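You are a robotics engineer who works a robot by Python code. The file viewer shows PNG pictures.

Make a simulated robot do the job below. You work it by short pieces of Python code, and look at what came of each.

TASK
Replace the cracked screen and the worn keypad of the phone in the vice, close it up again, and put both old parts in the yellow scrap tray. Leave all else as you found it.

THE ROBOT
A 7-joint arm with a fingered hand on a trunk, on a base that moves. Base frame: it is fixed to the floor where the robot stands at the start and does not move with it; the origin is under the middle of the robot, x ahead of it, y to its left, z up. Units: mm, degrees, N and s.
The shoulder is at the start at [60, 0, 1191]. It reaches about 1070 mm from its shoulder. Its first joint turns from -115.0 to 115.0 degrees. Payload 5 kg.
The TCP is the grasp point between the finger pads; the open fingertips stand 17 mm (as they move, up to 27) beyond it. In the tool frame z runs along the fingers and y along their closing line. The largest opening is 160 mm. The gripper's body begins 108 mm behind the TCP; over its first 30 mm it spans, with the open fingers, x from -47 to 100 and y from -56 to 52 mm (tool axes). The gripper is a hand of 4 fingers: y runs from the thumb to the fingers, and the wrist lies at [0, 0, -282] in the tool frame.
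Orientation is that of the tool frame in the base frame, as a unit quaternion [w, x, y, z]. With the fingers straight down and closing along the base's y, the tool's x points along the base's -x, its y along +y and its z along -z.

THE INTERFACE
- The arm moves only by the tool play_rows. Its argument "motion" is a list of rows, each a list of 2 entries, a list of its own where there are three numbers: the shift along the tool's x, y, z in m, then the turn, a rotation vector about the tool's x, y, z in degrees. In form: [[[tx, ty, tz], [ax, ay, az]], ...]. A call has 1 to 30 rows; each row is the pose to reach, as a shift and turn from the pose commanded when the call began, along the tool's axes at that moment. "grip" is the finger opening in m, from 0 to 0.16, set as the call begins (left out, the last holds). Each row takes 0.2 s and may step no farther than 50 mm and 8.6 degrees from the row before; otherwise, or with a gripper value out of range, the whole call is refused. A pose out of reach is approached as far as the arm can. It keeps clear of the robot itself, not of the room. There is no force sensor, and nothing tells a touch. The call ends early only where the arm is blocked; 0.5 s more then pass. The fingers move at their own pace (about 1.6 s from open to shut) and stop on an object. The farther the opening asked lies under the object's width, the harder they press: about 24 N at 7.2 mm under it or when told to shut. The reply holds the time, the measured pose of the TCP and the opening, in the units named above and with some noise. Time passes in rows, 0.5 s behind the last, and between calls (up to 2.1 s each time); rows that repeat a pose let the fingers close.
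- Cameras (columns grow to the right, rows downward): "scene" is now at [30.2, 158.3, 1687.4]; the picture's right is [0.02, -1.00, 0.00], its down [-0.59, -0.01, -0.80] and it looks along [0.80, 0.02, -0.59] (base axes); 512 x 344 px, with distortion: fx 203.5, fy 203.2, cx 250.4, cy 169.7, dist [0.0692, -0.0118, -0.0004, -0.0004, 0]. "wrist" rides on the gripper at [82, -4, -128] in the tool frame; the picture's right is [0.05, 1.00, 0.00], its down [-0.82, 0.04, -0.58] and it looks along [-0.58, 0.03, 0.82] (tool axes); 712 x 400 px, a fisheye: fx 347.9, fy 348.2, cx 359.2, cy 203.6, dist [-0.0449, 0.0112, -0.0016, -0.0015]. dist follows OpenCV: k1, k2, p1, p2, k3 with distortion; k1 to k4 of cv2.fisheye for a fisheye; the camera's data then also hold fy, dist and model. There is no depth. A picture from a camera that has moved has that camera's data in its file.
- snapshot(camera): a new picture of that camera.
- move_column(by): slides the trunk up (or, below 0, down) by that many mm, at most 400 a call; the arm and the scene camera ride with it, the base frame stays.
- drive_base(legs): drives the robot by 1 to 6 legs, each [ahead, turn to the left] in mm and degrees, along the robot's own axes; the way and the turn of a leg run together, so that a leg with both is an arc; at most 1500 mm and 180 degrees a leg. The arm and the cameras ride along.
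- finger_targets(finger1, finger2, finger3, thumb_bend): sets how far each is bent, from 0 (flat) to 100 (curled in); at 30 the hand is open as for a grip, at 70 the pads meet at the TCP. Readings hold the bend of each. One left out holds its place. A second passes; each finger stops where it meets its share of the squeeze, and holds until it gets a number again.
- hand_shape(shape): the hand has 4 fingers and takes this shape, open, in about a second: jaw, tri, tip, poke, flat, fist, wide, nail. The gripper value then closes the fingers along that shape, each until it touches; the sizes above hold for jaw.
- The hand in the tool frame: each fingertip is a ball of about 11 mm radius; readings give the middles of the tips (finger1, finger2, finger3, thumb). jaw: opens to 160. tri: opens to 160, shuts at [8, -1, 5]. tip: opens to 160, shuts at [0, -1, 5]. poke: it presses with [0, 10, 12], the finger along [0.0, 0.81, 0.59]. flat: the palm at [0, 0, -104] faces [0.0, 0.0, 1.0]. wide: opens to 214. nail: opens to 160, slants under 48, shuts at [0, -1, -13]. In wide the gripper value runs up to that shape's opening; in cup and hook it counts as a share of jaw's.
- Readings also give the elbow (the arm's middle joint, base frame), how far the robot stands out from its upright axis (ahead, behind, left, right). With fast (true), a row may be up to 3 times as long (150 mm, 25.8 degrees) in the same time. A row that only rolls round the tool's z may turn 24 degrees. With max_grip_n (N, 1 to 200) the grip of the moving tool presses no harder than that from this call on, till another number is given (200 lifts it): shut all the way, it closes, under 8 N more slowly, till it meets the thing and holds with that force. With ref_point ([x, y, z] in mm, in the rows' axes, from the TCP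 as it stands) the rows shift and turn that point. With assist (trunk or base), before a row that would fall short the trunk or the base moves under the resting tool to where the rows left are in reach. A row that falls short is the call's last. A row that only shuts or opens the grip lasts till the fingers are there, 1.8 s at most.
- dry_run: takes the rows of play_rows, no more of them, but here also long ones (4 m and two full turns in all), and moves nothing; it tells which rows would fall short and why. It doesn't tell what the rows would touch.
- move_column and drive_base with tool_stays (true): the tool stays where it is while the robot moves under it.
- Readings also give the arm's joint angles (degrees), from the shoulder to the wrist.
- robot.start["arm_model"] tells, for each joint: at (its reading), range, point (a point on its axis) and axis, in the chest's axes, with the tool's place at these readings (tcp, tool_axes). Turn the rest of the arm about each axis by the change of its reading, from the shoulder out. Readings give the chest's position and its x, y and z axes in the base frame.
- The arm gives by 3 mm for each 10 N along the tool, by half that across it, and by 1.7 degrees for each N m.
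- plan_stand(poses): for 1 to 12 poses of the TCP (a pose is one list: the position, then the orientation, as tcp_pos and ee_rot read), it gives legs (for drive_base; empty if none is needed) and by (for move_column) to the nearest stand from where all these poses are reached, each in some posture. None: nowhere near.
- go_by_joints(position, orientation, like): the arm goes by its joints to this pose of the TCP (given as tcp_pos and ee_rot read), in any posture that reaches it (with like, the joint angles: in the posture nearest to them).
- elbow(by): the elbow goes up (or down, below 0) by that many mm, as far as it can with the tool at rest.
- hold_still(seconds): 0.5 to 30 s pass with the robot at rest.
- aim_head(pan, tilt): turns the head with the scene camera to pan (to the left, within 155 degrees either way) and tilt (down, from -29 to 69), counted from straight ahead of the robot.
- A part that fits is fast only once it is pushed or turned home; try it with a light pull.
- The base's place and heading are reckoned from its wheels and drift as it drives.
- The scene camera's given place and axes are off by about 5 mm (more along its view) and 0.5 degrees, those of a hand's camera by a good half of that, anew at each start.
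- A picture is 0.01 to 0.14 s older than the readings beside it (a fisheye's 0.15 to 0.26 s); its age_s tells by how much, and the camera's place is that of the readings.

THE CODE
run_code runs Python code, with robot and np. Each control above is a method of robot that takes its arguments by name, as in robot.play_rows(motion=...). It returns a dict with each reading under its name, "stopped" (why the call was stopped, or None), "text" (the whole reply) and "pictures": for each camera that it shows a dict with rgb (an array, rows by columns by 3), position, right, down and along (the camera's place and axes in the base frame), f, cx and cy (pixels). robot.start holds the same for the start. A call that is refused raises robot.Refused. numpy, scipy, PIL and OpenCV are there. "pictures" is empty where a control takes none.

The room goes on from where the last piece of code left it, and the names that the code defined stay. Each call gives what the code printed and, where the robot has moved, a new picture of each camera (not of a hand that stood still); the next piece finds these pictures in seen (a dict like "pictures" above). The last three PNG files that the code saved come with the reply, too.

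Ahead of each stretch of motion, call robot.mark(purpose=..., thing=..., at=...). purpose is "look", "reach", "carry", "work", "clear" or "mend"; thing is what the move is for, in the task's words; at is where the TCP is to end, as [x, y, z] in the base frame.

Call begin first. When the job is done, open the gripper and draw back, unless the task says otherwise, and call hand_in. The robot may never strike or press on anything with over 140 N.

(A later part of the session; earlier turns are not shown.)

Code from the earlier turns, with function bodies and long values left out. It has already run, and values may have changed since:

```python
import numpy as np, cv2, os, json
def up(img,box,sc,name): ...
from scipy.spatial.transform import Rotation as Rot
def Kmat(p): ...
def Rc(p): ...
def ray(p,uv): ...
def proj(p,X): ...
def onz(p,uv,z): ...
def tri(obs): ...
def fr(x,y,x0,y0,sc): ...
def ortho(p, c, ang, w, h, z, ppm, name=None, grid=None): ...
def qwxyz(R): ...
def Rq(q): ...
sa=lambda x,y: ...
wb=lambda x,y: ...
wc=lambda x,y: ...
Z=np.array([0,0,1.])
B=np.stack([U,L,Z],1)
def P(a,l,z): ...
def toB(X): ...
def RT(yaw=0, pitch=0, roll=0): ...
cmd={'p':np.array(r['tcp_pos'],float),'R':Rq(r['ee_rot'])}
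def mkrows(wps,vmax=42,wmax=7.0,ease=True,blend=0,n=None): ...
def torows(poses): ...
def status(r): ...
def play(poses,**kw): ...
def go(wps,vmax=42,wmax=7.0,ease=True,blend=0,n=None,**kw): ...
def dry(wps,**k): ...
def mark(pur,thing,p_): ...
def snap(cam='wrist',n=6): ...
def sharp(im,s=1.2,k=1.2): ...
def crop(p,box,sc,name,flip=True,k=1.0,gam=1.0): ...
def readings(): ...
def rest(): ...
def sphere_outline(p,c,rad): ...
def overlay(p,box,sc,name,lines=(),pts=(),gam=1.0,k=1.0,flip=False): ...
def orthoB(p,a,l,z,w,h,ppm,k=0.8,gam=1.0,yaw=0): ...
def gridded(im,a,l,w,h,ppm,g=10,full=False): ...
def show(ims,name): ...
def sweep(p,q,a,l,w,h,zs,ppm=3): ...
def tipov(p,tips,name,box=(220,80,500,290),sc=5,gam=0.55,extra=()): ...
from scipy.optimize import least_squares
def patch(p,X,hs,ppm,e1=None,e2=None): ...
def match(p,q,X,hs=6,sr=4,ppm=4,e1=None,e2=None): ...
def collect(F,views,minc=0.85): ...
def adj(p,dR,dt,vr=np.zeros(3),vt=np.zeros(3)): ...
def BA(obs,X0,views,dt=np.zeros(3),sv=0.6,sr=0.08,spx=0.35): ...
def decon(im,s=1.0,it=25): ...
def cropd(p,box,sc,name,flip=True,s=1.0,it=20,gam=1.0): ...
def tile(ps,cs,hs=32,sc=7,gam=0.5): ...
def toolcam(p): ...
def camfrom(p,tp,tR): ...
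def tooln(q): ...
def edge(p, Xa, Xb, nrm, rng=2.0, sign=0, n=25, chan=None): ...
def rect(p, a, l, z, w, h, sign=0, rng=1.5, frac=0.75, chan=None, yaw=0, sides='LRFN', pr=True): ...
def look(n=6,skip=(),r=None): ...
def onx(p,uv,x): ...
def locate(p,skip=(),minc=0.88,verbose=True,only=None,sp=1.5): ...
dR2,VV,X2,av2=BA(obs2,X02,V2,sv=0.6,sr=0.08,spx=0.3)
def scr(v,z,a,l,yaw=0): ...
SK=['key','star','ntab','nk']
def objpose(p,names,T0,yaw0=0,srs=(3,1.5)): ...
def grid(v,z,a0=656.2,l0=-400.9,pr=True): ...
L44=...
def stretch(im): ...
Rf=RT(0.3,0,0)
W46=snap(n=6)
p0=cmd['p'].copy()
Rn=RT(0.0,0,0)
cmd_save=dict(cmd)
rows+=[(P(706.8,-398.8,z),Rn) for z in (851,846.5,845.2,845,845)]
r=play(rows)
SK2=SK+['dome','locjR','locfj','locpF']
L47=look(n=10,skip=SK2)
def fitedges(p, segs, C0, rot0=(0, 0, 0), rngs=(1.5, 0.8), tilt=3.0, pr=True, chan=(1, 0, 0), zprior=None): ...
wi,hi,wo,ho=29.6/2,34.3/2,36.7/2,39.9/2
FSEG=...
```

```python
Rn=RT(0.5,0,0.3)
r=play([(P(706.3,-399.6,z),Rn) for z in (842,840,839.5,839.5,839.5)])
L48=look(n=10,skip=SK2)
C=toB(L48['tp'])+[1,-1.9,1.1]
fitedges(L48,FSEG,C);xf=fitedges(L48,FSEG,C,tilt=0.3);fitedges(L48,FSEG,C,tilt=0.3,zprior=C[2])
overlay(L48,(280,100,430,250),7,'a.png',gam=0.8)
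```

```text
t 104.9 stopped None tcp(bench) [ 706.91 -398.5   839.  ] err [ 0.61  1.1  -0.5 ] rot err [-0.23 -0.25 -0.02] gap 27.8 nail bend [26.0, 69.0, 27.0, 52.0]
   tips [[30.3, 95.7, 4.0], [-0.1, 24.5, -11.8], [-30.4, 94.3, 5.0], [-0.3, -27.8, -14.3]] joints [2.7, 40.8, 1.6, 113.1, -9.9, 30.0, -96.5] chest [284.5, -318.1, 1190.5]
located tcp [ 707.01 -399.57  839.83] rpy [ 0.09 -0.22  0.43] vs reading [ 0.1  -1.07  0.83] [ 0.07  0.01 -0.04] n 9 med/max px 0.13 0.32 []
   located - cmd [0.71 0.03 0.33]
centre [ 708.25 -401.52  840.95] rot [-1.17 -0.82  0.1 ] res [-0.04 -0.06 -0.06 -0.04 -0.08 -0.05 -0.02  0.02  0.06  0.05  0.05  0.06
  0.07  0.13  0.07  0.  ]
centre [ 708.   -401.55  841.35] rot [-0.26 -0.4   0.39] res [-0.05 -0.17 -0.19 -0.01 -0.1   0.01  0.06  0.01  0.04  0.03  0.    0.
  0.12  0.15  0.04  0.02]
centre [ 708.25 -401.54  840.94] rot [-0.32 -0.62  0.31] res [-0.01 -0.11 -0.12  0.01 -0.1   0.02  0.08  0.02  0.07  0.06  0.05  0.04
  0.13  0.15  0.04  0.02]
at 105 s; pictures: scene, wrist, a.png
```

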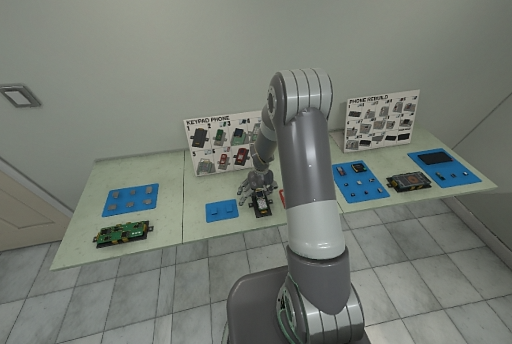

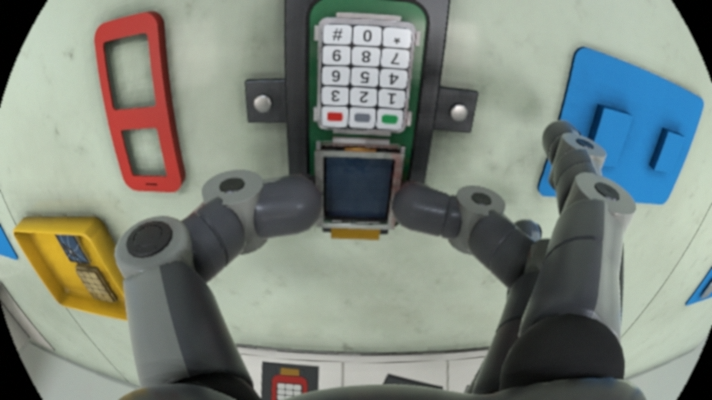

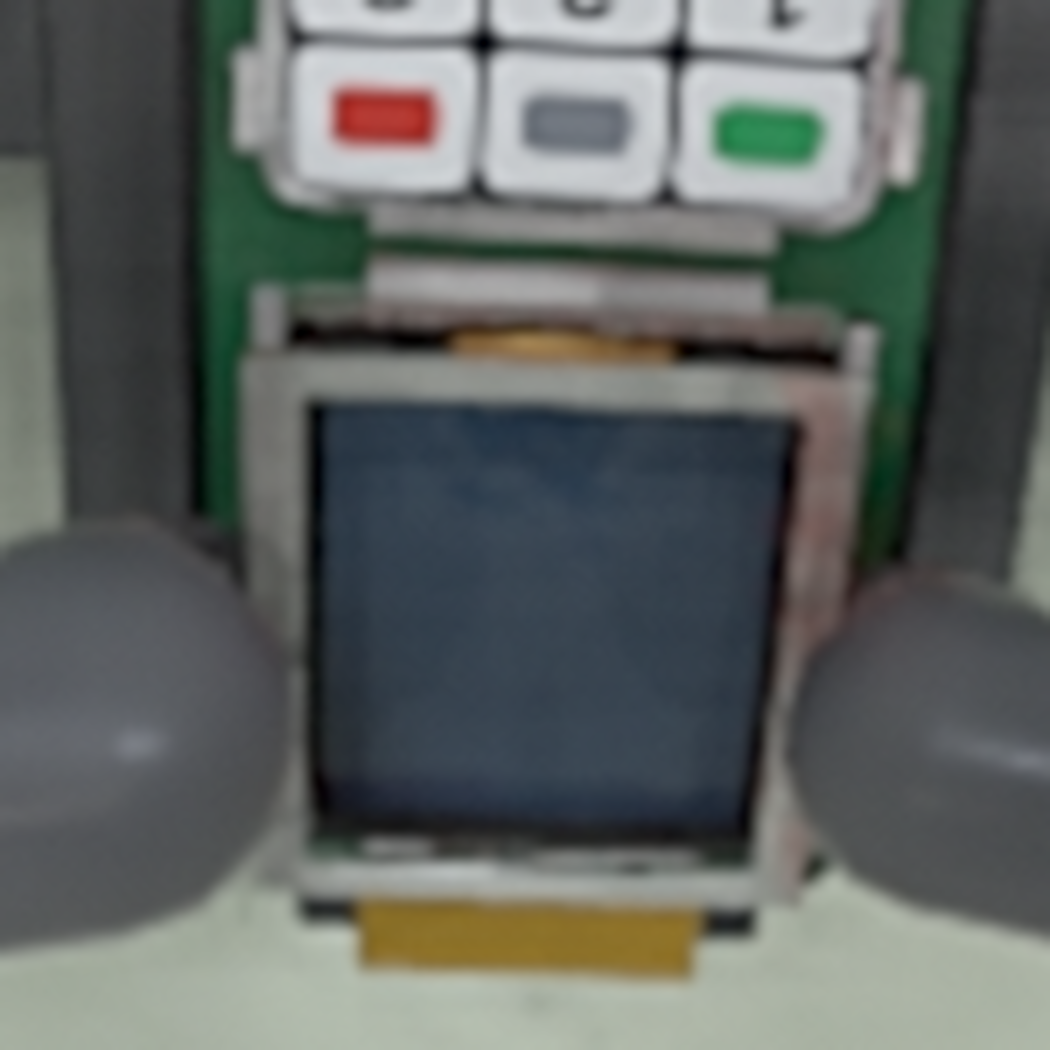

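```python
Rn=RT(0.4,0,0.3)
r=play([(P(706.15,-399.1,z),Rn) for z in (839,838,836.8,835.6,834.8,834.6,834.6)])
L49=look(n=10,skip=SK2)
C=toB(L49['tp'])+[1,-1.9,1.1]
fitedges(L49,FSEG,C);xf=fitedges(L49,FSEG,C,tilt=0.3);fitedges(L49,FSEG,C,tilt=0.3,zprior=837.1)
overlay(L49,(280,100,430,250),7,'a.png',gam=0.8)
```

```text
t 106.4 stopped None tcp(bench) [ 707.4 -398.9  834.7] err [1.25 0.2  0.1 ] rot err [-0.23 -0.25  0.08] gap 27.9 nail bend [26.0, 69.0, 27.0, 52.0]
   tips [[30.3, 95.7, 4.0], [-0.1, 24.5, -11.8], [-30.4, 94.3, 5.0], [-0.3, -27.8, -14.3]] joints [2.7, 41.4, 1.7, 113.0, -9.8, 29.5, -96.3] chest [284.3, -318.1, 1190.5]
located tcp [ 706.78 -399.06  835.61] rpy [ 0.13 -0.22  0.41] vs reading [-0.62 -0.16  0.91] [ 0.04  0.02 -0.04] n 9 med/max px 0.11 0.42 []
   located - cmd [0.63 0.04 1.01]
centre [ 708.02 -401.07  836.97] rot [ 0.04 -0.06  0.27] res [-0.02 -0.05 -0.04 -0.05 -0.08  0.1  -0.01  0.02  0.04  0.04  0.06  0.06
 -0.04 -0.04  0.04  0.04]
centre [ 708.01 -401.07  837.  ] rot [ 0.01 -0.03  0.26] res [-0.03 -0.05 -0.05 -0.05 -0.08  0.11 -0.01  0.03  0.04  0.04  0.06  0.05
 -0.04 -0.04  0.05  0.04]
centre [ 707.94 -401.08  837.1 ] rot [0.01 0.01 0.27] res [-0.04 -0.06 -0.06 -0.07 -0.08  0.1  -0.02  0.03  0.03  0.03  0.05  0.05
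 -0.04 -0.04  0.04  0.04]
at 106 s; pictures: scene, wrist, a.png
```

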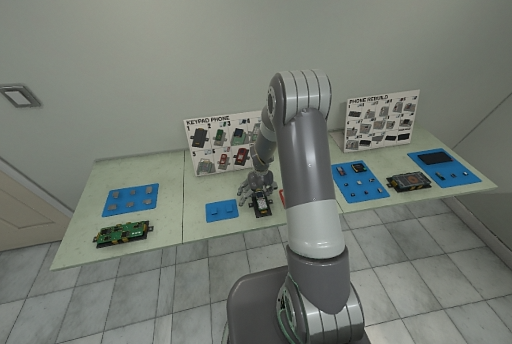

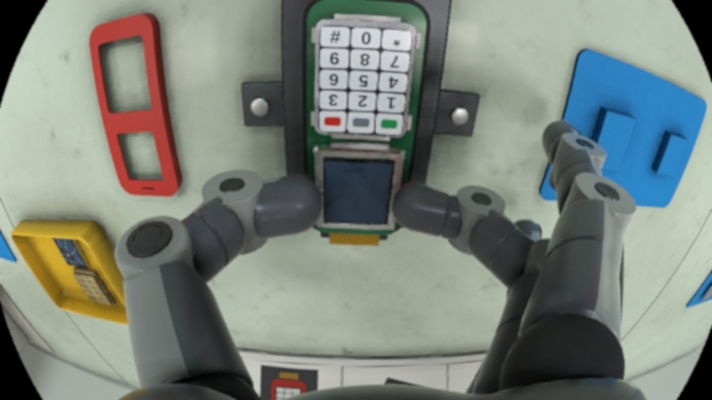

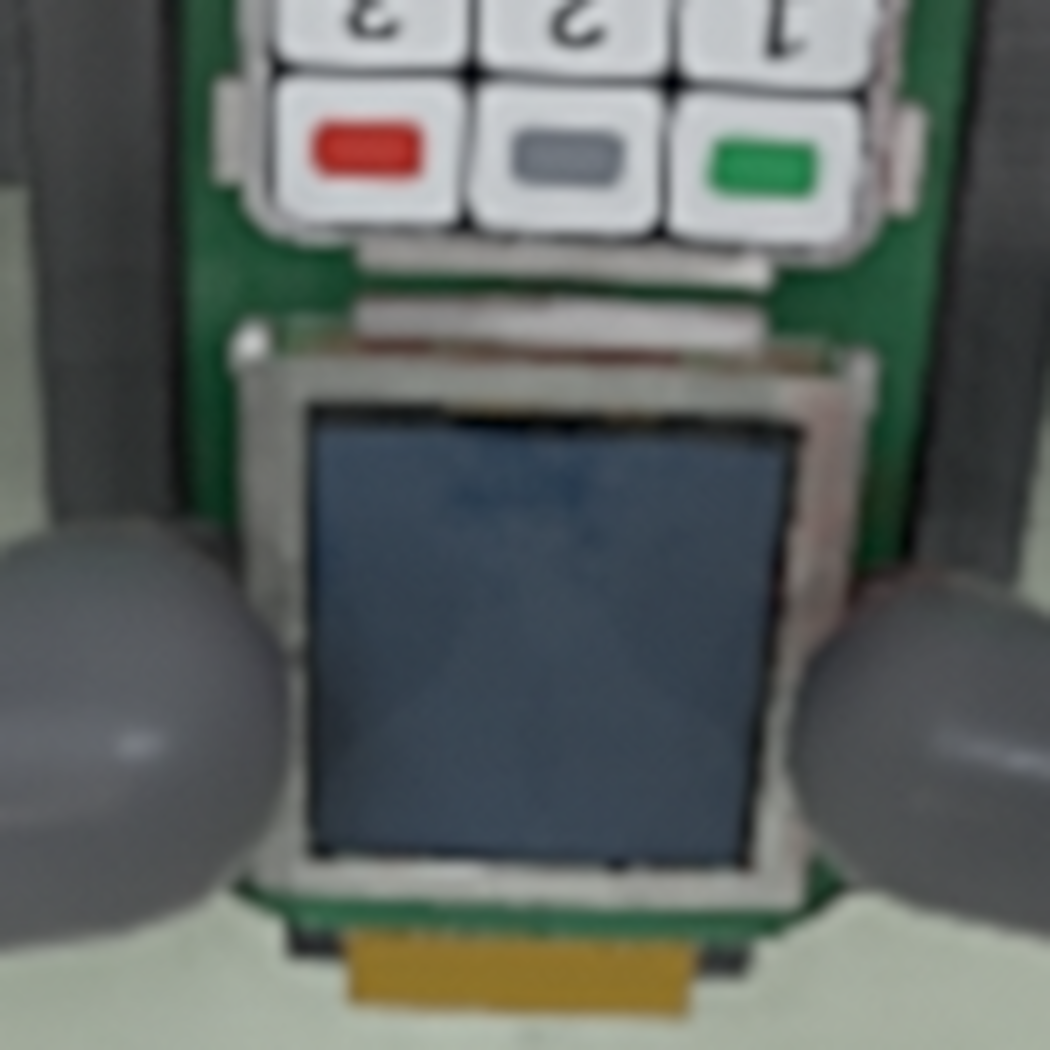

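```python
mark('work','frame of the screen',P(706.8,-399.1,835.5))
r=play([(P(706.15,-399.1,z),Rn) for z in (833.3,832.2,832.2,832.2)])
L50=look(n=8,skip=SK2)
C=np.array([708,-401.07,837.0]);fitedges(L50,FSEG,C)
r=play([(P(706.15,-399.1,z),Rn) for z in (834.5,836.2,837,837,837,837)])
L51=look(n=8,skip=SK2)
fitedges(L51,FSEG,C);fitedges(L51,FSEG,C,tilt=0.3)
overlay(L50,(280,100,430,250),7,'a.png',gam=0.8)
overlay(L51,(280,100,430,250),7,'b.png',gam=0.8)
```

```text
t 107.3 stopped None tcp(bench) [ 707.34 -398.77  834.3 ] err [1.19 0.33 2.1 ] rot err [-0.23 -0.25  0.08] gap 28.4 nail bend [26.0, 69.0, 27.0, 52.0]
   tips [[30.3, 95.7, 4.0], [-0.1, 24.5, -11.8], [-30.4, 94.3, 5.0], [-0.3, -27.8, -14.3]] joints [2.7, 41.5, 1.7, 113.0, -9.8, 29.3, -96.2] chest [284.0, -318.2, 1190.5]
located tcp [ 706.79 -398.91  835.23] rpy [ 0.12 -0.28  0.42] vs reading [-0.55 -0.14  0.93] [ 0.05 -0.   -0.03] n 9 med/max px 0.11 0.19 []
   located - cmd [0.64 0.19 3.03]
centre [ 707.97 -401.01  836.98] rot [0.07 0.36 0.38] res [-0.01 -0.11 -0.01 -0.22  0.01 -0.06  0.04 -0.02  0.04  0.04  0.07  0.07
  0.01  0.01  0.04  0.04]
t 108.6 stopped None tcp(bench) [ 706.48 -398.23  835.5 ] err [ 0.33  0.87 -1.5 ] rot err [-0.09 -0.16  0.08] gap 27.5 nail bend [27.0, 69.0, 27.0, 53.0]
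   tips [[28.7, 95.2, 3.6], [-0.1, 24.5, -11.8], [-30.4, 94.3, 5.0], [0.4, -27.9, -12.3]] joints [3.1, 41.2, 2.0, 113.2, -9.7, 29.4, -96.5] chest [284.6, -318.0, 1190.5]
located tcp [ 706.74 -398.96  836.27] rpy [ 0.34 -0.23  0.4 ] vs reading [ 0.26 -0.73  0.77] [ 0.11 -0.04 -0.11] n 9 med/max px 0.09 0.18 []
   located - cmd [ 0.59  0.14 -0.73]
centre [ 708.   -400.99  837.11] rot [-1.01  0.22  0.24] res [-0.06 -0.04 -0.03 -0.03  0.07 -0.04  0.02 -0.01  0.07  0.07  0.04  0.04
  0.02  0.02 -0.03 -0.03]
centre [ 708.05 -401.    837.04] rot [-0.44  0.07  0.41] res [-0.02 -0.08 -0.07  0.02  0.04 -0.04  0.09 -0.13  0.09  0.08  0.03  0.04
  0.05  0.05 -0.06 -0.06]
at 109 s; pictures: scene, wrist, a.png, b.png
```

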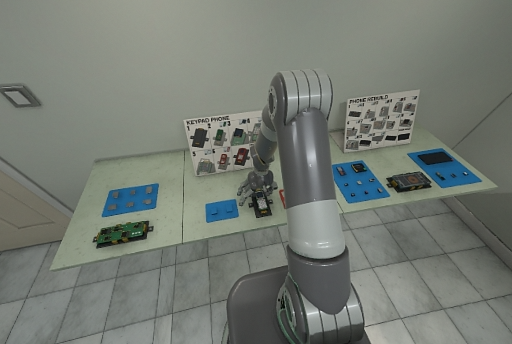

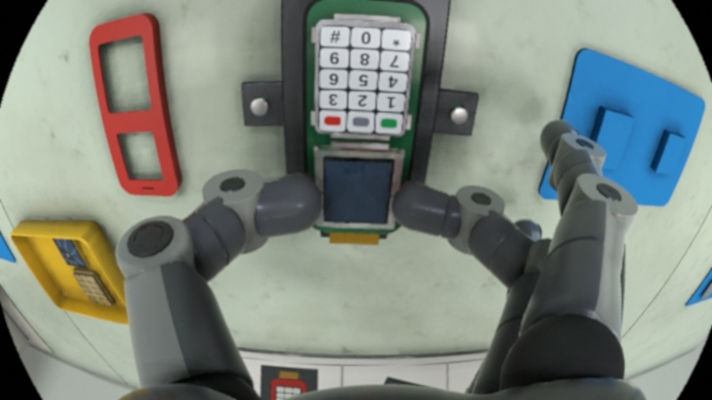

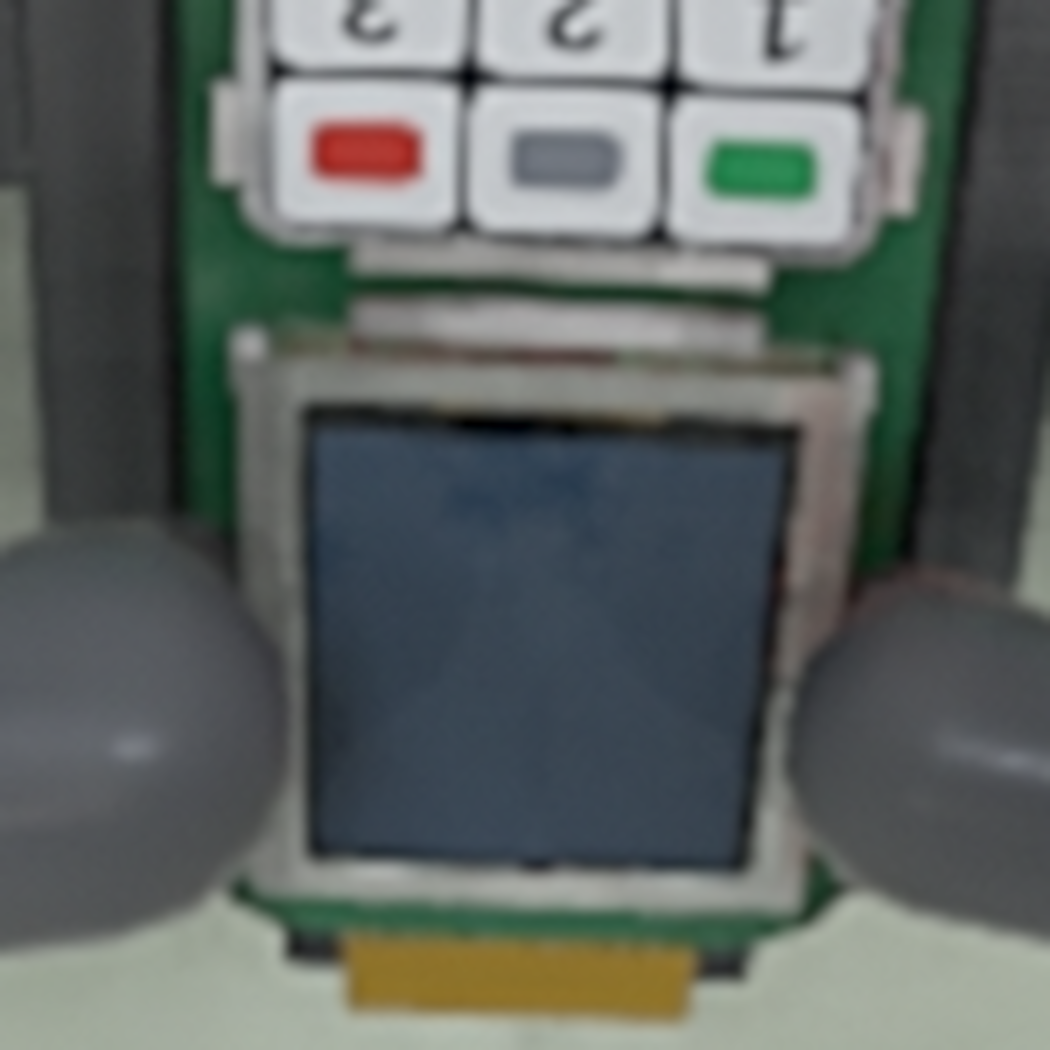

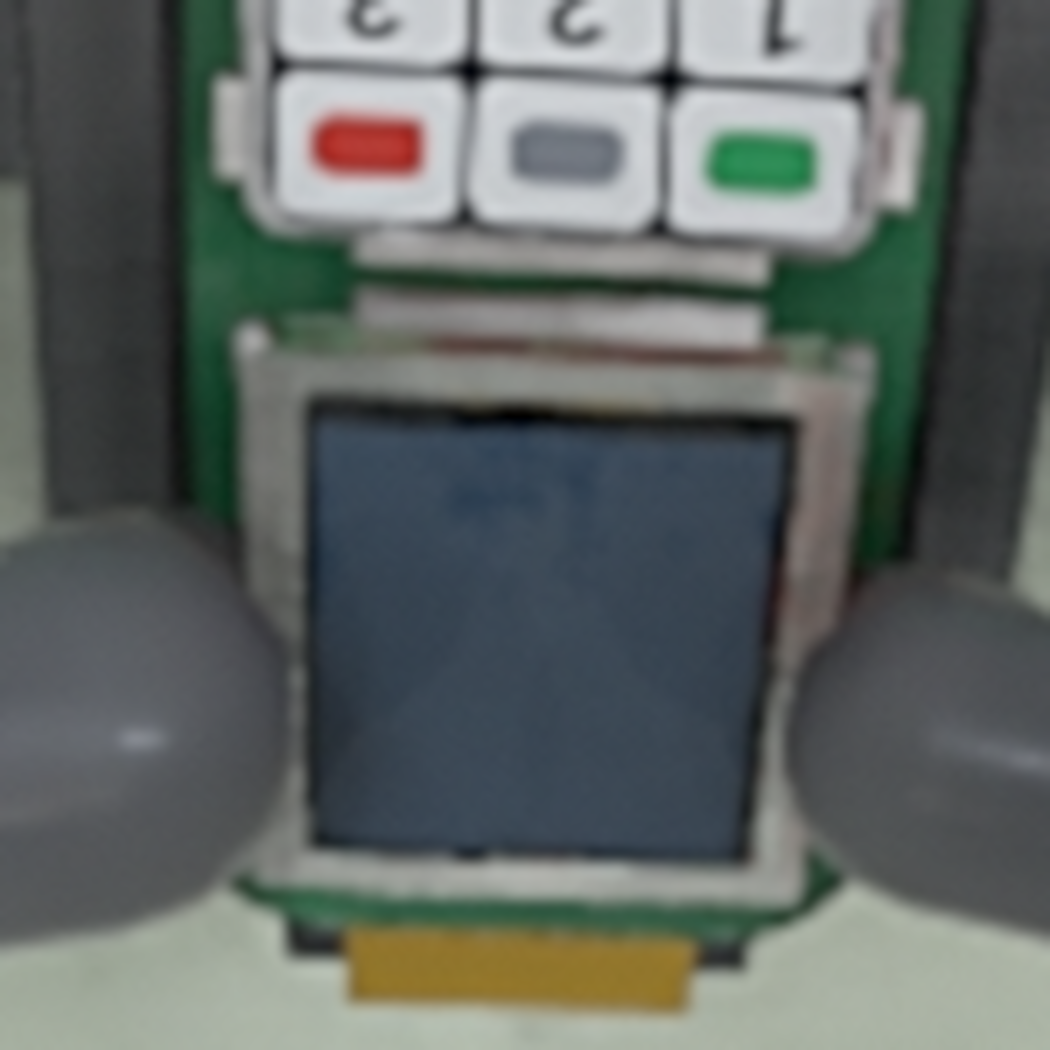

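```python
RED=(1,-0.6,-0.4)
for k in ('6','5'):
    rect(av2[k],679.6,-401.1,839.3,47.3,111,-1,rng=1.5,frac=0.7,chan=RED)
    rect(av2[k],708.3,-401.1,839.3,28.4,32.5,+1,rng=1.5,frac=0.7,chan=RED)
    rect(av2[k],657.8,-401.1,839.3,33.6,42.4,+1,rng=1.5,frac=0.7,chan=RED)
print('bench')
for z in (806.5,):
  for v in (av2['10'],):
    rect(v,680.5,-531,z,47.3,111,-1,rng=2,frac=0.7,chan=RED)
    rect(v,709.2,-531,z,28.4,32.5,+1,rng=2,frac=0.7,chan=RED)
    rect(v,658.7,-531,z,33.6,42.4,+1,rng=2,frac=0.7,chan=RED)
show([gridded(orthoB(v,680,-531,806.5,80,130,5.5),680,-531,80,130,5.5,10) for v in (av2['10'],L49,L44)],'a.png')
print(robot.dry_run(motion=torows([(P(690,-450,870),RT(-90)),(P(680,-533,850),RT(-179.9)),(P(680,-533,805),RT(-179.9)),(P(680,-403,838),RT(-179.9))]))['text'])
```

```text
z 839.3 a 680.34 l -401.16 w 47.87 h 111.18 yaw 0.26 {'L': (23.87, 0.07), 'R': (24.0, 0.17), 'F': (56.33, 0.49), 'N': (54.85, 0.31)}
  z 839.3 a 708.32 l -401.12 w 28.24 h 32.20 yaw 0.25 {'L': (14.1, -0.08), 'R': (14.14, 0.7), 'F': (16.12, 0.12), 'N': (16.08, 0.26)}
  z 839.3 a 657.94 l -401.24 w 33.78 h 42.80 yaw 0.24 {'L': (16.75, 0.24), 'R': (17.03, 0.3), 'F': (21.54, 0.16), 'N': (21.26, 0.25)}
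  z 839.3 a 680.37 l -401.15 w 47.92 h 111.36 yaw 0.12 {'L': (23.91, 0.04), 'R': (24.01, 0.13), 'F': (56.45, 0.49), 'N': (54.91, -0.2)}
  z 839.3 a 708.48 l -401.11 w 28.26 h 32.30 yaw -0.24 {'L': (14.12, 0.17), 'R': (14.14, 0.06), 'F': (16.33, -0.91), 'N': (15.97, -0.27)}
  z 839.3 a 657.99 l -401.25 w 33.88 h 42.81 yaw 0.28 {'L': (16.79, 0.16), 'R': (17.09, 0.62), 'F': (21.59, -0.08), 'N': (21.22, 0.41)}
bench
  z 806.5 a 680.39 l -531.79 w 47.69 h 111.50 yaw -0.15 {'L': (23.06, -0.35), 'R': (24.63, -0.31), 'F': (55.64, -0.24), 'N': (55.86, 0.27)}
  z 806.5 a 708.24 l -531.94 w 28.81 h 32.34 yaw 0.08 {'L': (13.46, -0.55), 'R': (15.35, 0.03), 'F': (15.21, 1.02), 'N': (17.13, -0.17)}
  z 806.5 a 657.71 l -531.67 w 33.97 h 42.42 yaw -0.18 {'L': (16.32, -0.27), 'R': (17.65, -0.04), 'F': (20.22, -0.16), 'N': (22.2, -0.22)}
would fall short: row 2, 3, 4 (row 2: joint 7 at its end (1 is at the shoulder); short by 24.0 mm and 74.0 degrees; another posture of the arm reaches the last pose; with assist the robot looks for a place from which the rows are in reach)
fingertips at the last pose, as now bent (base frame): [[840.0, -217.0, 834.0], [787.0, -162.0, 850.0], [784.0, -238.0, 833.0], [769.0, -113.0, 851.0]]
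at 109 s; pictures: scene, wrist, a.png
```

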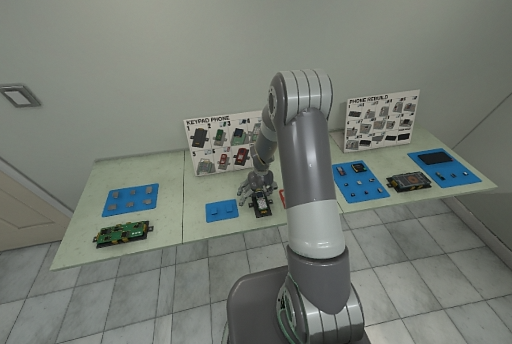

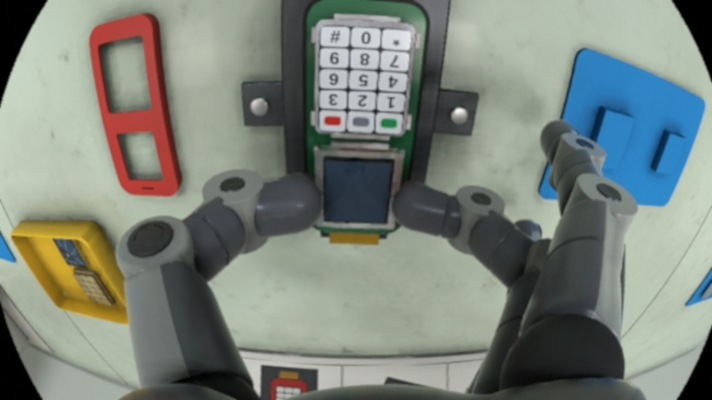

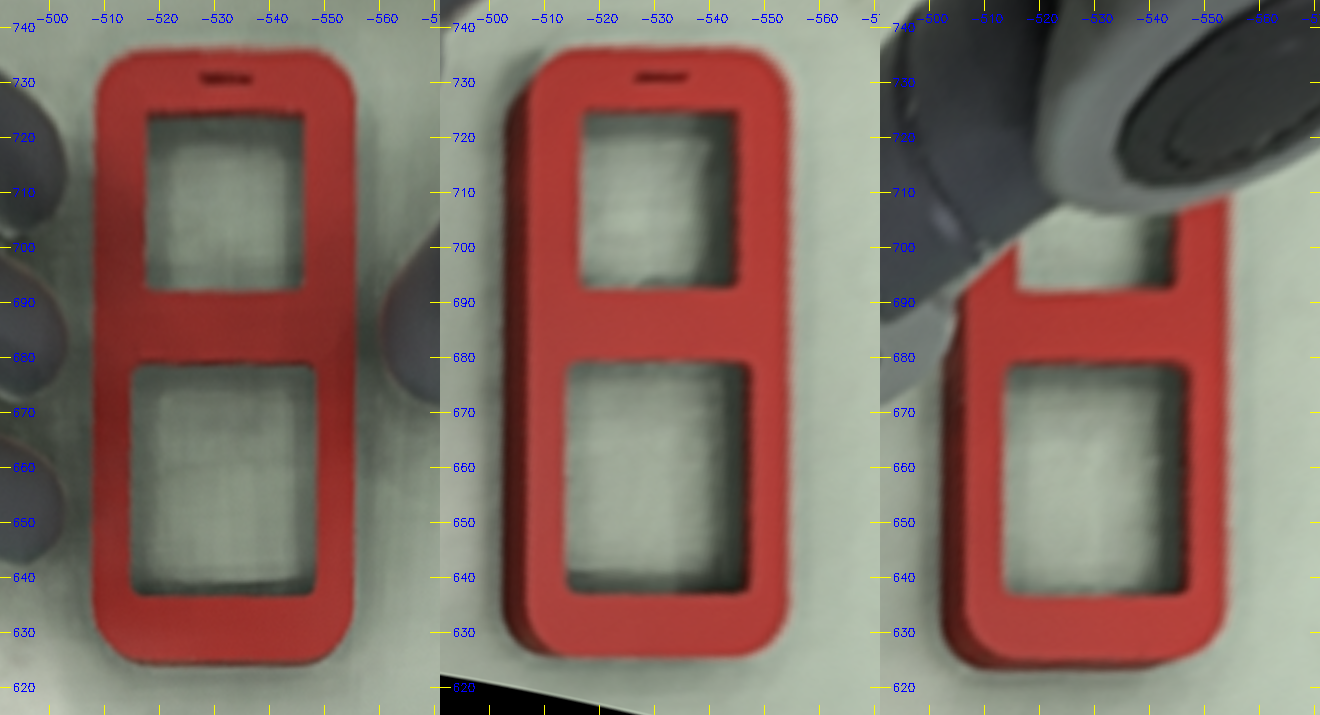

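```python
print(robot.dry_run(motion=torows([(P(690,-450,870),RT(-90)),(P(680,-533,850),RT(-178)),(P(680,-533,805),RT(-178)),(P(680,-533,865),RT(-178)),(P(680,-403,865),RT(-178)),(P(680,-403,832),RT(-178))]))['text'])
```

```text
every row is in reach
fingertips at the last pose, as now bent (base frame): [[843.0, -215.0, 828.0], [788.0, -161.0, 844.0], [787.0, -237.0, 827.0], [768.0, -113.0, 845.0]]
at 109 s; pictures: scene, wrist
```

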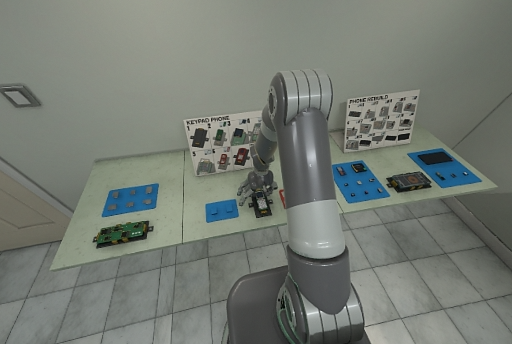

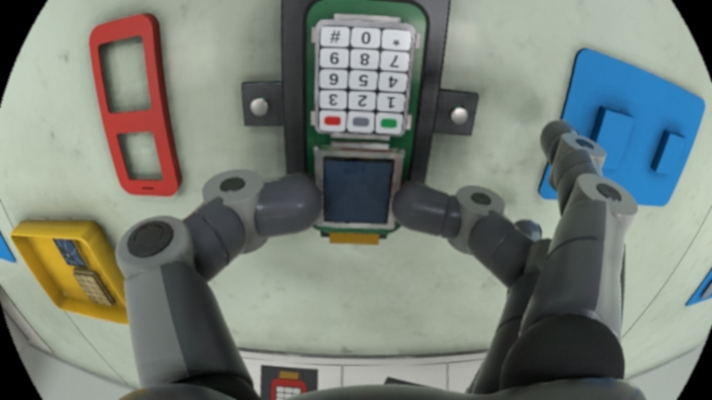

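```python
mark('clear','frame of the screen',P(706,-399,858))
r=play([(P(706.15,-399.1,z),Rn) for z in (835.8,835.8)],grip=0.046)
L52=look(n=6,skip=SK2);fitedges(L52,FSEG,np.array([708,-401.07,837.0]),tilt=0.3)
mark('reach','front cover of the phone',P(680.4,-533.8,805))
rows=[(P(706.1,-399.1,843),RT(0.2)),(P(706,-399.3,855),RT(-3))]
N=21
for i in range(1,N+1):
    f=i/N;sm=f*f*(3-2*f)
    z=862+4*np.sin(np.pi*min(f/0.7,1))-(862-834)*max(0,(f-0.7)/0.3)**1.3
    rows.append((P(706+(680-706)*sm,-399.3+(-533.6+399.3)*min(1,sm*1.04),z),RT(-3-175.5*f)))
r=play(rows)
r=play([(P(680,-533.6,830),RT(-180)),(P(680,-533.6,828),RT(-180)),(P(680,-533.6,828),RT(-180))])
W53=snap(n=8);W53['rd']=r
```

```text
t 109.5 stopped None tcp(bench) [ 706.7  -398.21  835.5 ] err [ 0.55  0.89 -0.3 ] rot err [ 0.13 -0.2   0.19] gap 45.1 nail bend [19.0, 64.0, 19.0, 50.0]
   tips [[30.6, 105.1, -1.4], [0.0, 31.9, -11.6], [-30.1, 104.2, 0.2], [0.2, -34.6, -14.2]] joints [3.3, 41.3, 2.1, 113.1, -9.6, 29.4, -96.6] chest [284.5, -318.1, 1190.5]
located tcp [ 706.91 -398.93  836.33] rpy [ 0.47 -0.24  0.42] vs reading [ 0.22 -0.72  0.83] [-0.04 -0.05 -0.09] n 9 med/max px 0.14 0.18 []
   located - cmd [0.76 0.17 0.53]
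centre [ 707.91 -401.02  837.12] rot [-0.02  0.2   0.22] res [-0.08  0.03 -0.07  0.03 -0.   -0.05 -0.   -0.06  0.08  0.08  0.07  0.07
 -0.   -0.    0.    0.  ]
t 114.7 stopped None tcp(bench) [ 681.4  -533.84  833.8 ] err [ 1.4  -0.24 -0.2 ] rot err [ 0.11 -0.02 -0.1 ] gap 47.1 nail bend [2.0, 63.0, 2.0, 46.0]
   tips [[31.0, 123.2, -12.7], [-0.1, 33.1, -10.2], [-30.6, 123.7, -15.2], [-0.1, -35.5, -13.9]] joints [-14.2, 48.9, -37.8, 114.1, 41.7, 41.5, 19.6] chest [284.5, -318.1, 1190.5]
t 115.4 stopped None tcp(bench) [ 681.09 -532.66  827.5 ] err [ 1.09  0.94 -0.5 ] rot err [ 0.11 -0.02  0.01] gap 47.1 nail bend [2.0, 63.0, 2.0, 46.0]
   tips [[31.0, 123.2, -12.7], [-0.1, 33.1, -10.2], [-30.6, 123.7, -15.2], [-0.1, -35.5, -13.9]] joints [-14.0, 49.7, -37.5, 114.0, 42.8, 41.1, 20.4] chest [284.1, -318.4, 1191.2]
at 115 s; pictures: scene, wrist
```

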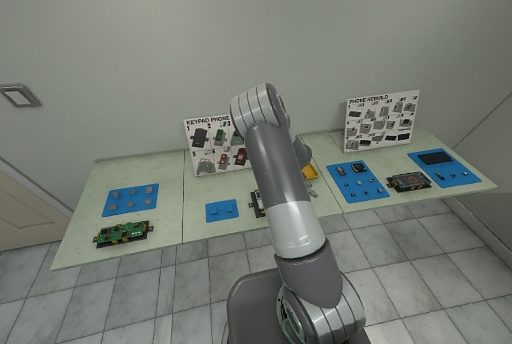

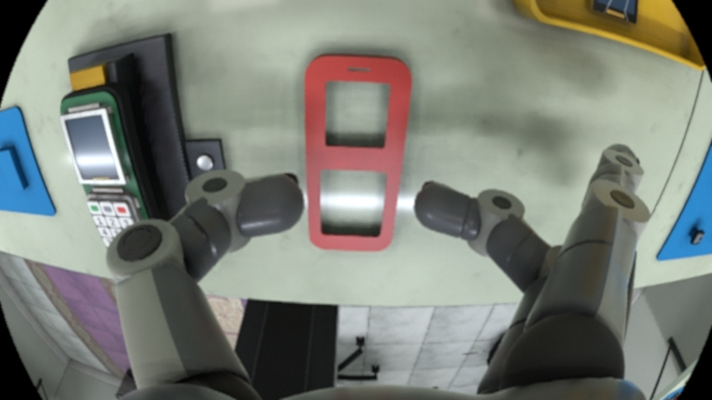

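```python
Cq=camfrom(W53,cmd['p']+P(0.5,0,0),cmd['R'])
wc,hc=47.8/2,111.2/2
def CSEG(near=True):
    s_=[((15,wc),(42,wc),(0,1),-1,0),((15,-wc),(42,-wc),(0,-1),-1,0),((-42,wc),(-28,wc),(0,1),-1,0),((-42,-wc),(-28,-wc),(0,-1),-1,0),
       ((14,14.13),(42,14.13),(0,1),1,0),((14,-14.13),(42,-14.13),(0,-1),1,0)]
    return s_
# edges that are true top-face outlines seen from the far side: near end, far edges of both windows
CS_far=CSEG()+[((-55.55,-12),(-55.55,12),(-1,0),-1,0),((44.6,-11),(44.6,11),(1,0),1,0),((-0.45,-13),(-0.45,13),(1,0),1,0),((-40,16.9),(-6,16.9),(0,1),1,0),((-40,-16.9),(-6,-16.9),(0,-1),1,0)]
xc=fitedges(Cq,CS_far,(680.4,-531.7,805.7),rngs=(4,1.5,0.8),chan=RED,tilt=0.3)
show([gridded(orthoB(Cq,680,-531,805.7,110,130,6),680,-531,110,130,6,10)],'a.png')
L53=locate(W53,SK+['dome'],minc=0.8,sp=3)
print(toB(L53['tp']-cmd['p']))
```

```text
centre [ 677.76 -529.67  805.39] rot [-0.   -0.46 -0.24] res [-0.11  0.   -0.08 -0.17  0.01 -0.1   0.02 -0.07 -0.05  0.31  0.06  0.18
 -0.02 -0.05  0.08  0.08 -0.28 -0.39  0.1   0.01 -0.01  0.08]
located tcp [ 682.04 -529.6   825.36] rpy [   0.04    0.09 -179.98] vs reading [ 0.95  3.06 -2.14] [-0.03 -0.02  0.02] n 2 med/max px 0.79 1.20 ['mnr']
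[ 2.04  4.   -2.64]
at 115 s; pictures: a.png
```

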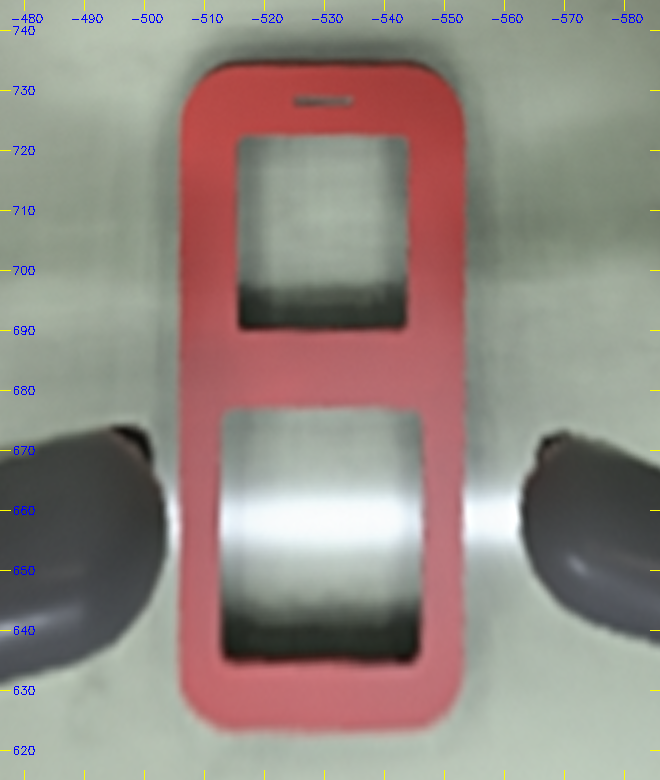

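```python
Rb=RT(-180.2,0,0)
r=play([(P(679.2,-531.9,821),Rb),(P(678.7,-531.0,813),Rb),(P(678.6,-530.9,807.5),Rb),(P(678.6,-530.9,804.8),Rb),(P(678.6,-530.9,804.1),Rb),(P(678.6,-530.9,804.1),Rb)])
W54=snap(n=8);W54['rd']=r
Cq=camfrom(W54,cmd['p']+P(0.5,0,0),cmd['R'])
xc=fitedges(Cq,CS_far,(677.8,-529.7,805.5),rngs=(2,0.8),chan=RED,tilt=0.3)
overlay(W54,(250,100,470,260),6,'a.png',gam=0.9)
```

```text
t 116.8 stopped None tcp(bench) [ 679.11 -531.38  803.4 ] err [ 0.51 -0.48 -0.7 ] rot err [ 0.11 -0.02  0.21] gap 47.1 nail bend [2.0, 63.0, 2.0, 46.0]
   tips [[31.0, 123.2, -12.7], [-0.1, 33.1, -10.2], [-30.6, 123.7, -15.2], [-0.1, -35.5, -13.9]] joints [-13.1, 52.4, -35.8, 113.5, 46.8, 39.1, 18.5] chest [284.1, -318.3, 1190.8]
centre [ 678.35 -529.84  806.44] rot [ 0.24 -0.54 -0.38] res [-0.02 -0.25  0.03 -0.18 -0.09 -0.02 -0.03 -0.02  0.09  0.09  0.06  0.21
 -0.09  0.03  0.12  0.1  -0.33 -0.28 -0.18  0.17 -0.18 -0.02]
at 117 s; pictures: scene, wrist, a.png
```

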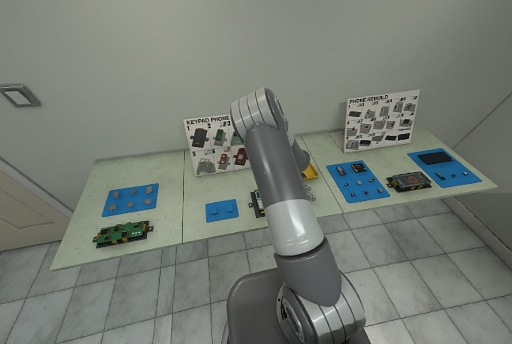

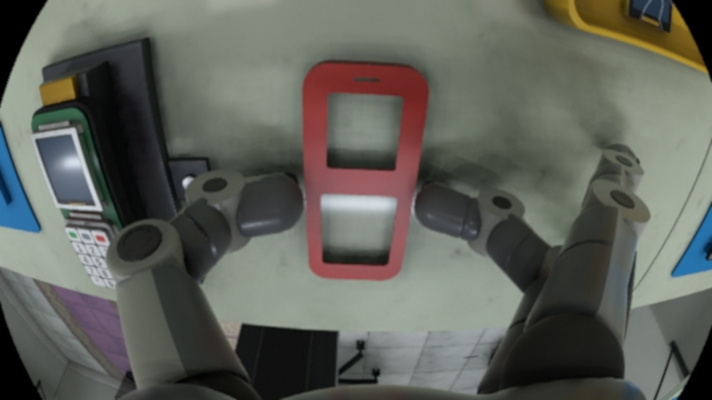

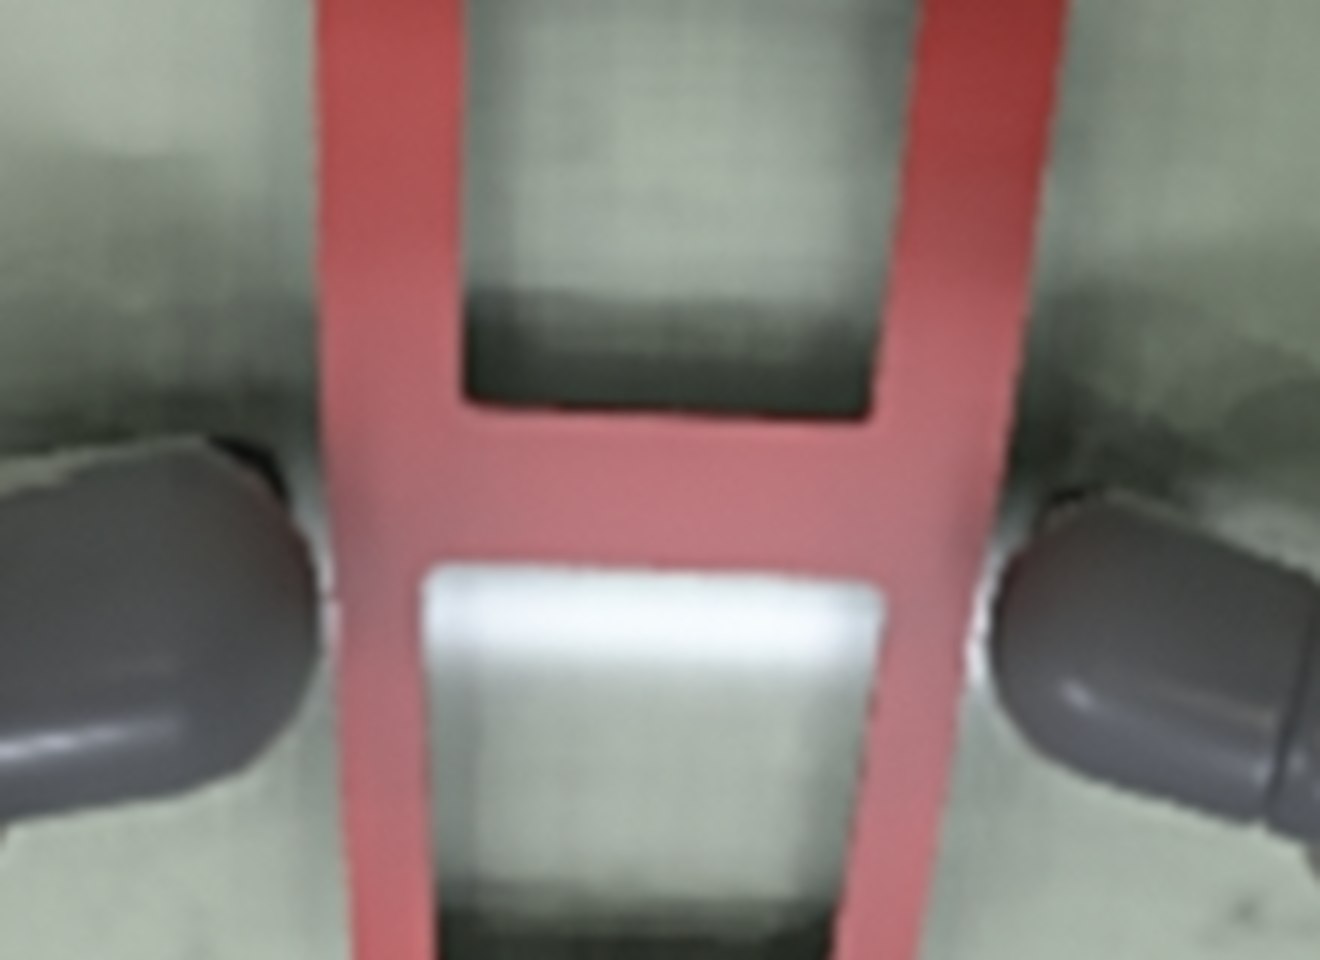

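```python
r=play([(cmd['p'],cmd['R'])]*2,grip=0.0,max_grip_n=14)
W55=snap(n=6);W55['rd']=r
tc=toolcam(W55)
Cq=camfrom(W55,cmd['p']+P(0.5,0,0),cmd['R'])
fitedges(Cq,CS_far,xc[:3],rngs=(2,0.8),chan=RED)
mark('carry','front cover of the phone',P(679,-401,838))
p0=cmd['p'].copy()
r=play([(p0+Z*d,Rb) for d in (4,11,21,33,44,52,55,55.5)])
W56=snap(n=6);W56['rd']=r
Cq=camfrom(W56,cmd['p']+P(0.5,0,0),cmd['R'])
xh=fitedges(Cq,CS_far,xc[:3]+[0,0,55.5],rngs=(2.5,1.2,0.8),chan=RED)
```

```text
t 118.3 stopped None tcp(bench) [ 678.76 -531.46  805.5 ] err [ 0.16 -0.56  1.4 ] rot err [-0.47 -0.03  0.09] gap 37.1 nail bend [12.0, 65.0, 15.0, 50.0]
   tips [[30.4, 111.0, -4.5], [-0.3, 29.2, -12.2], [-29.8, 109.5, -3.0], [0.5, -33.5, -13.4]] joints [-13.6, 52.4, -36.1, 113.6, 46.7, 38.9, 18.8] chest [284.0, -318.5, 1190.9]
centre [ 678.47 -529.27  806.09] rot [ 0.06 -0.59 -0.36] res [-0.04 -0.22  0.08 -0.3   0.   -0.1   0.01 -0.01  0.05  0.06 -0.05  0.13
 -0.02 -0.01  0.2   0.09 -0.27 -0.32 -0.12  0.07 -0.18 -0.02]
t 120.2 stopped None tcp(bench) [ 678.18 -531.03  860.2 ] err [-0.42 -0.13  0.6 ] rot err [0.   0.   0.32] gap 37.1 nail bend [14.0, 65.0, 27.0, 50.0]
   tips [[29.3, 109.1, -2.0], [-0.3, 29.2, -12.2], [-30.3, 94.3, 5.5], [0.5, -33.5, -13.4]] joints [-16.9, 46.4, -41.1, 115.2, 39.2, 44.2, 21.7] chest [284.1, -318.3, 1190.8]
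centre [ 678.38 -529.28  861.2 ] rot [ 1.14 -0.02 -0.36] res [-0.15 -0.12 -0.1  -0.18 -0.09 -0.13 -0.06 -0.08  0.16  0.38  0.16  0.3
 -0.03  0.    0.06  0.11 -0.44 -0.06  0.18  0.03  0.09  0.02]
at 120 s; pictures: scene, wrist
```

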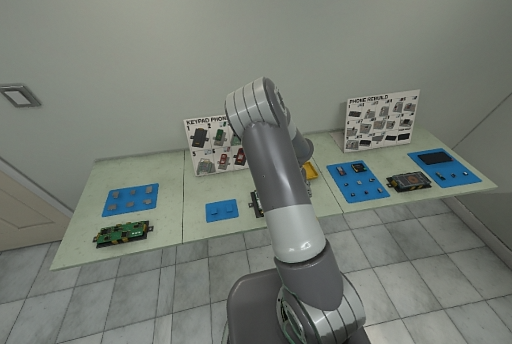

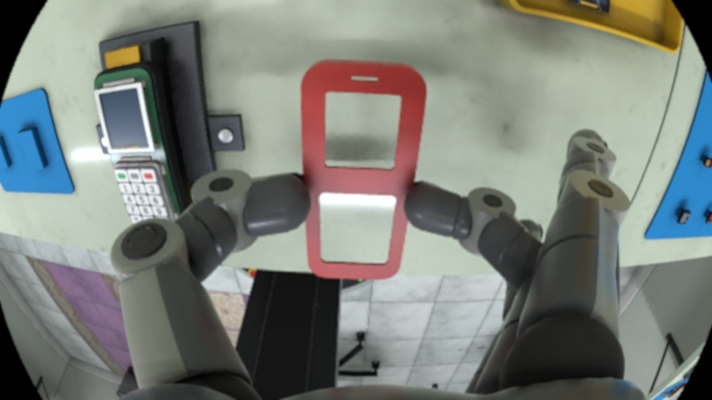

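```python
Rb2=RT(-179.8,0,-0.7)
rows=mkrows([(P(678.4,-470,864),Rb2),(P(678.2,-400.8,860),Rb2)],vmax=30,blend=0.5)
rows+=[(P(678.2,-400.8,z),Rb2) for z in (854,849.5,848,848,848)]
r=play(rows)
W57=snap(n=10);W57['rd']=r
Cq=camfrom(W57,cmd['p']+P(0.5,0,0),cmd['R'])
xh=fitedges(Cq,CS_far,toB(Cq['tp'])+[-0.7,1.6,1.6],rngs=(2,0.8),chan=RED)
show([gridded(orthoB(Cq,680,-400,839.5,110,160,6),680,-400,110,160,6,10),gridded(orthoB(L52,680,-400,839.5,110,160,6),680,-400,110,160,6,10)],'a.png')
```

```text
t 122.5 stopped None tcp(bench) [ 678.22 -400.69  848.3 ] err [0.02 0.11 0.3 ] rot err [ 0.32 -0.19  0.28] gap 36.2 nail bend [14.0, 65.0, 27.0, 50.0]
   tips [[29.3, 109.1, -2.0], [0.2, 29.3, -10.9], [-30.3, 94.3, 5.5], [0.5, -33.5, -13.4]] joints [-32.1, 46.3, -40.1, 118.5, 44.3, 41.7, 32.8] chest [283.4, -318.6, 1191.0]
centre [ 677.81 -399.55  849.36] rot [ 1.97 -0.68  0.12] res [ 0.02 -0.14 -0.09 -0.03 -0.14 -0.06 -0.07  0.1  -0.07  0.35  0.04  0.28
 -0.01 -0.    0.15  0.12 -0.48 -0.11 -0.19  0.24 -0.19 -0.34]
at 123 s; pictures: scene, wrist, a.png
```

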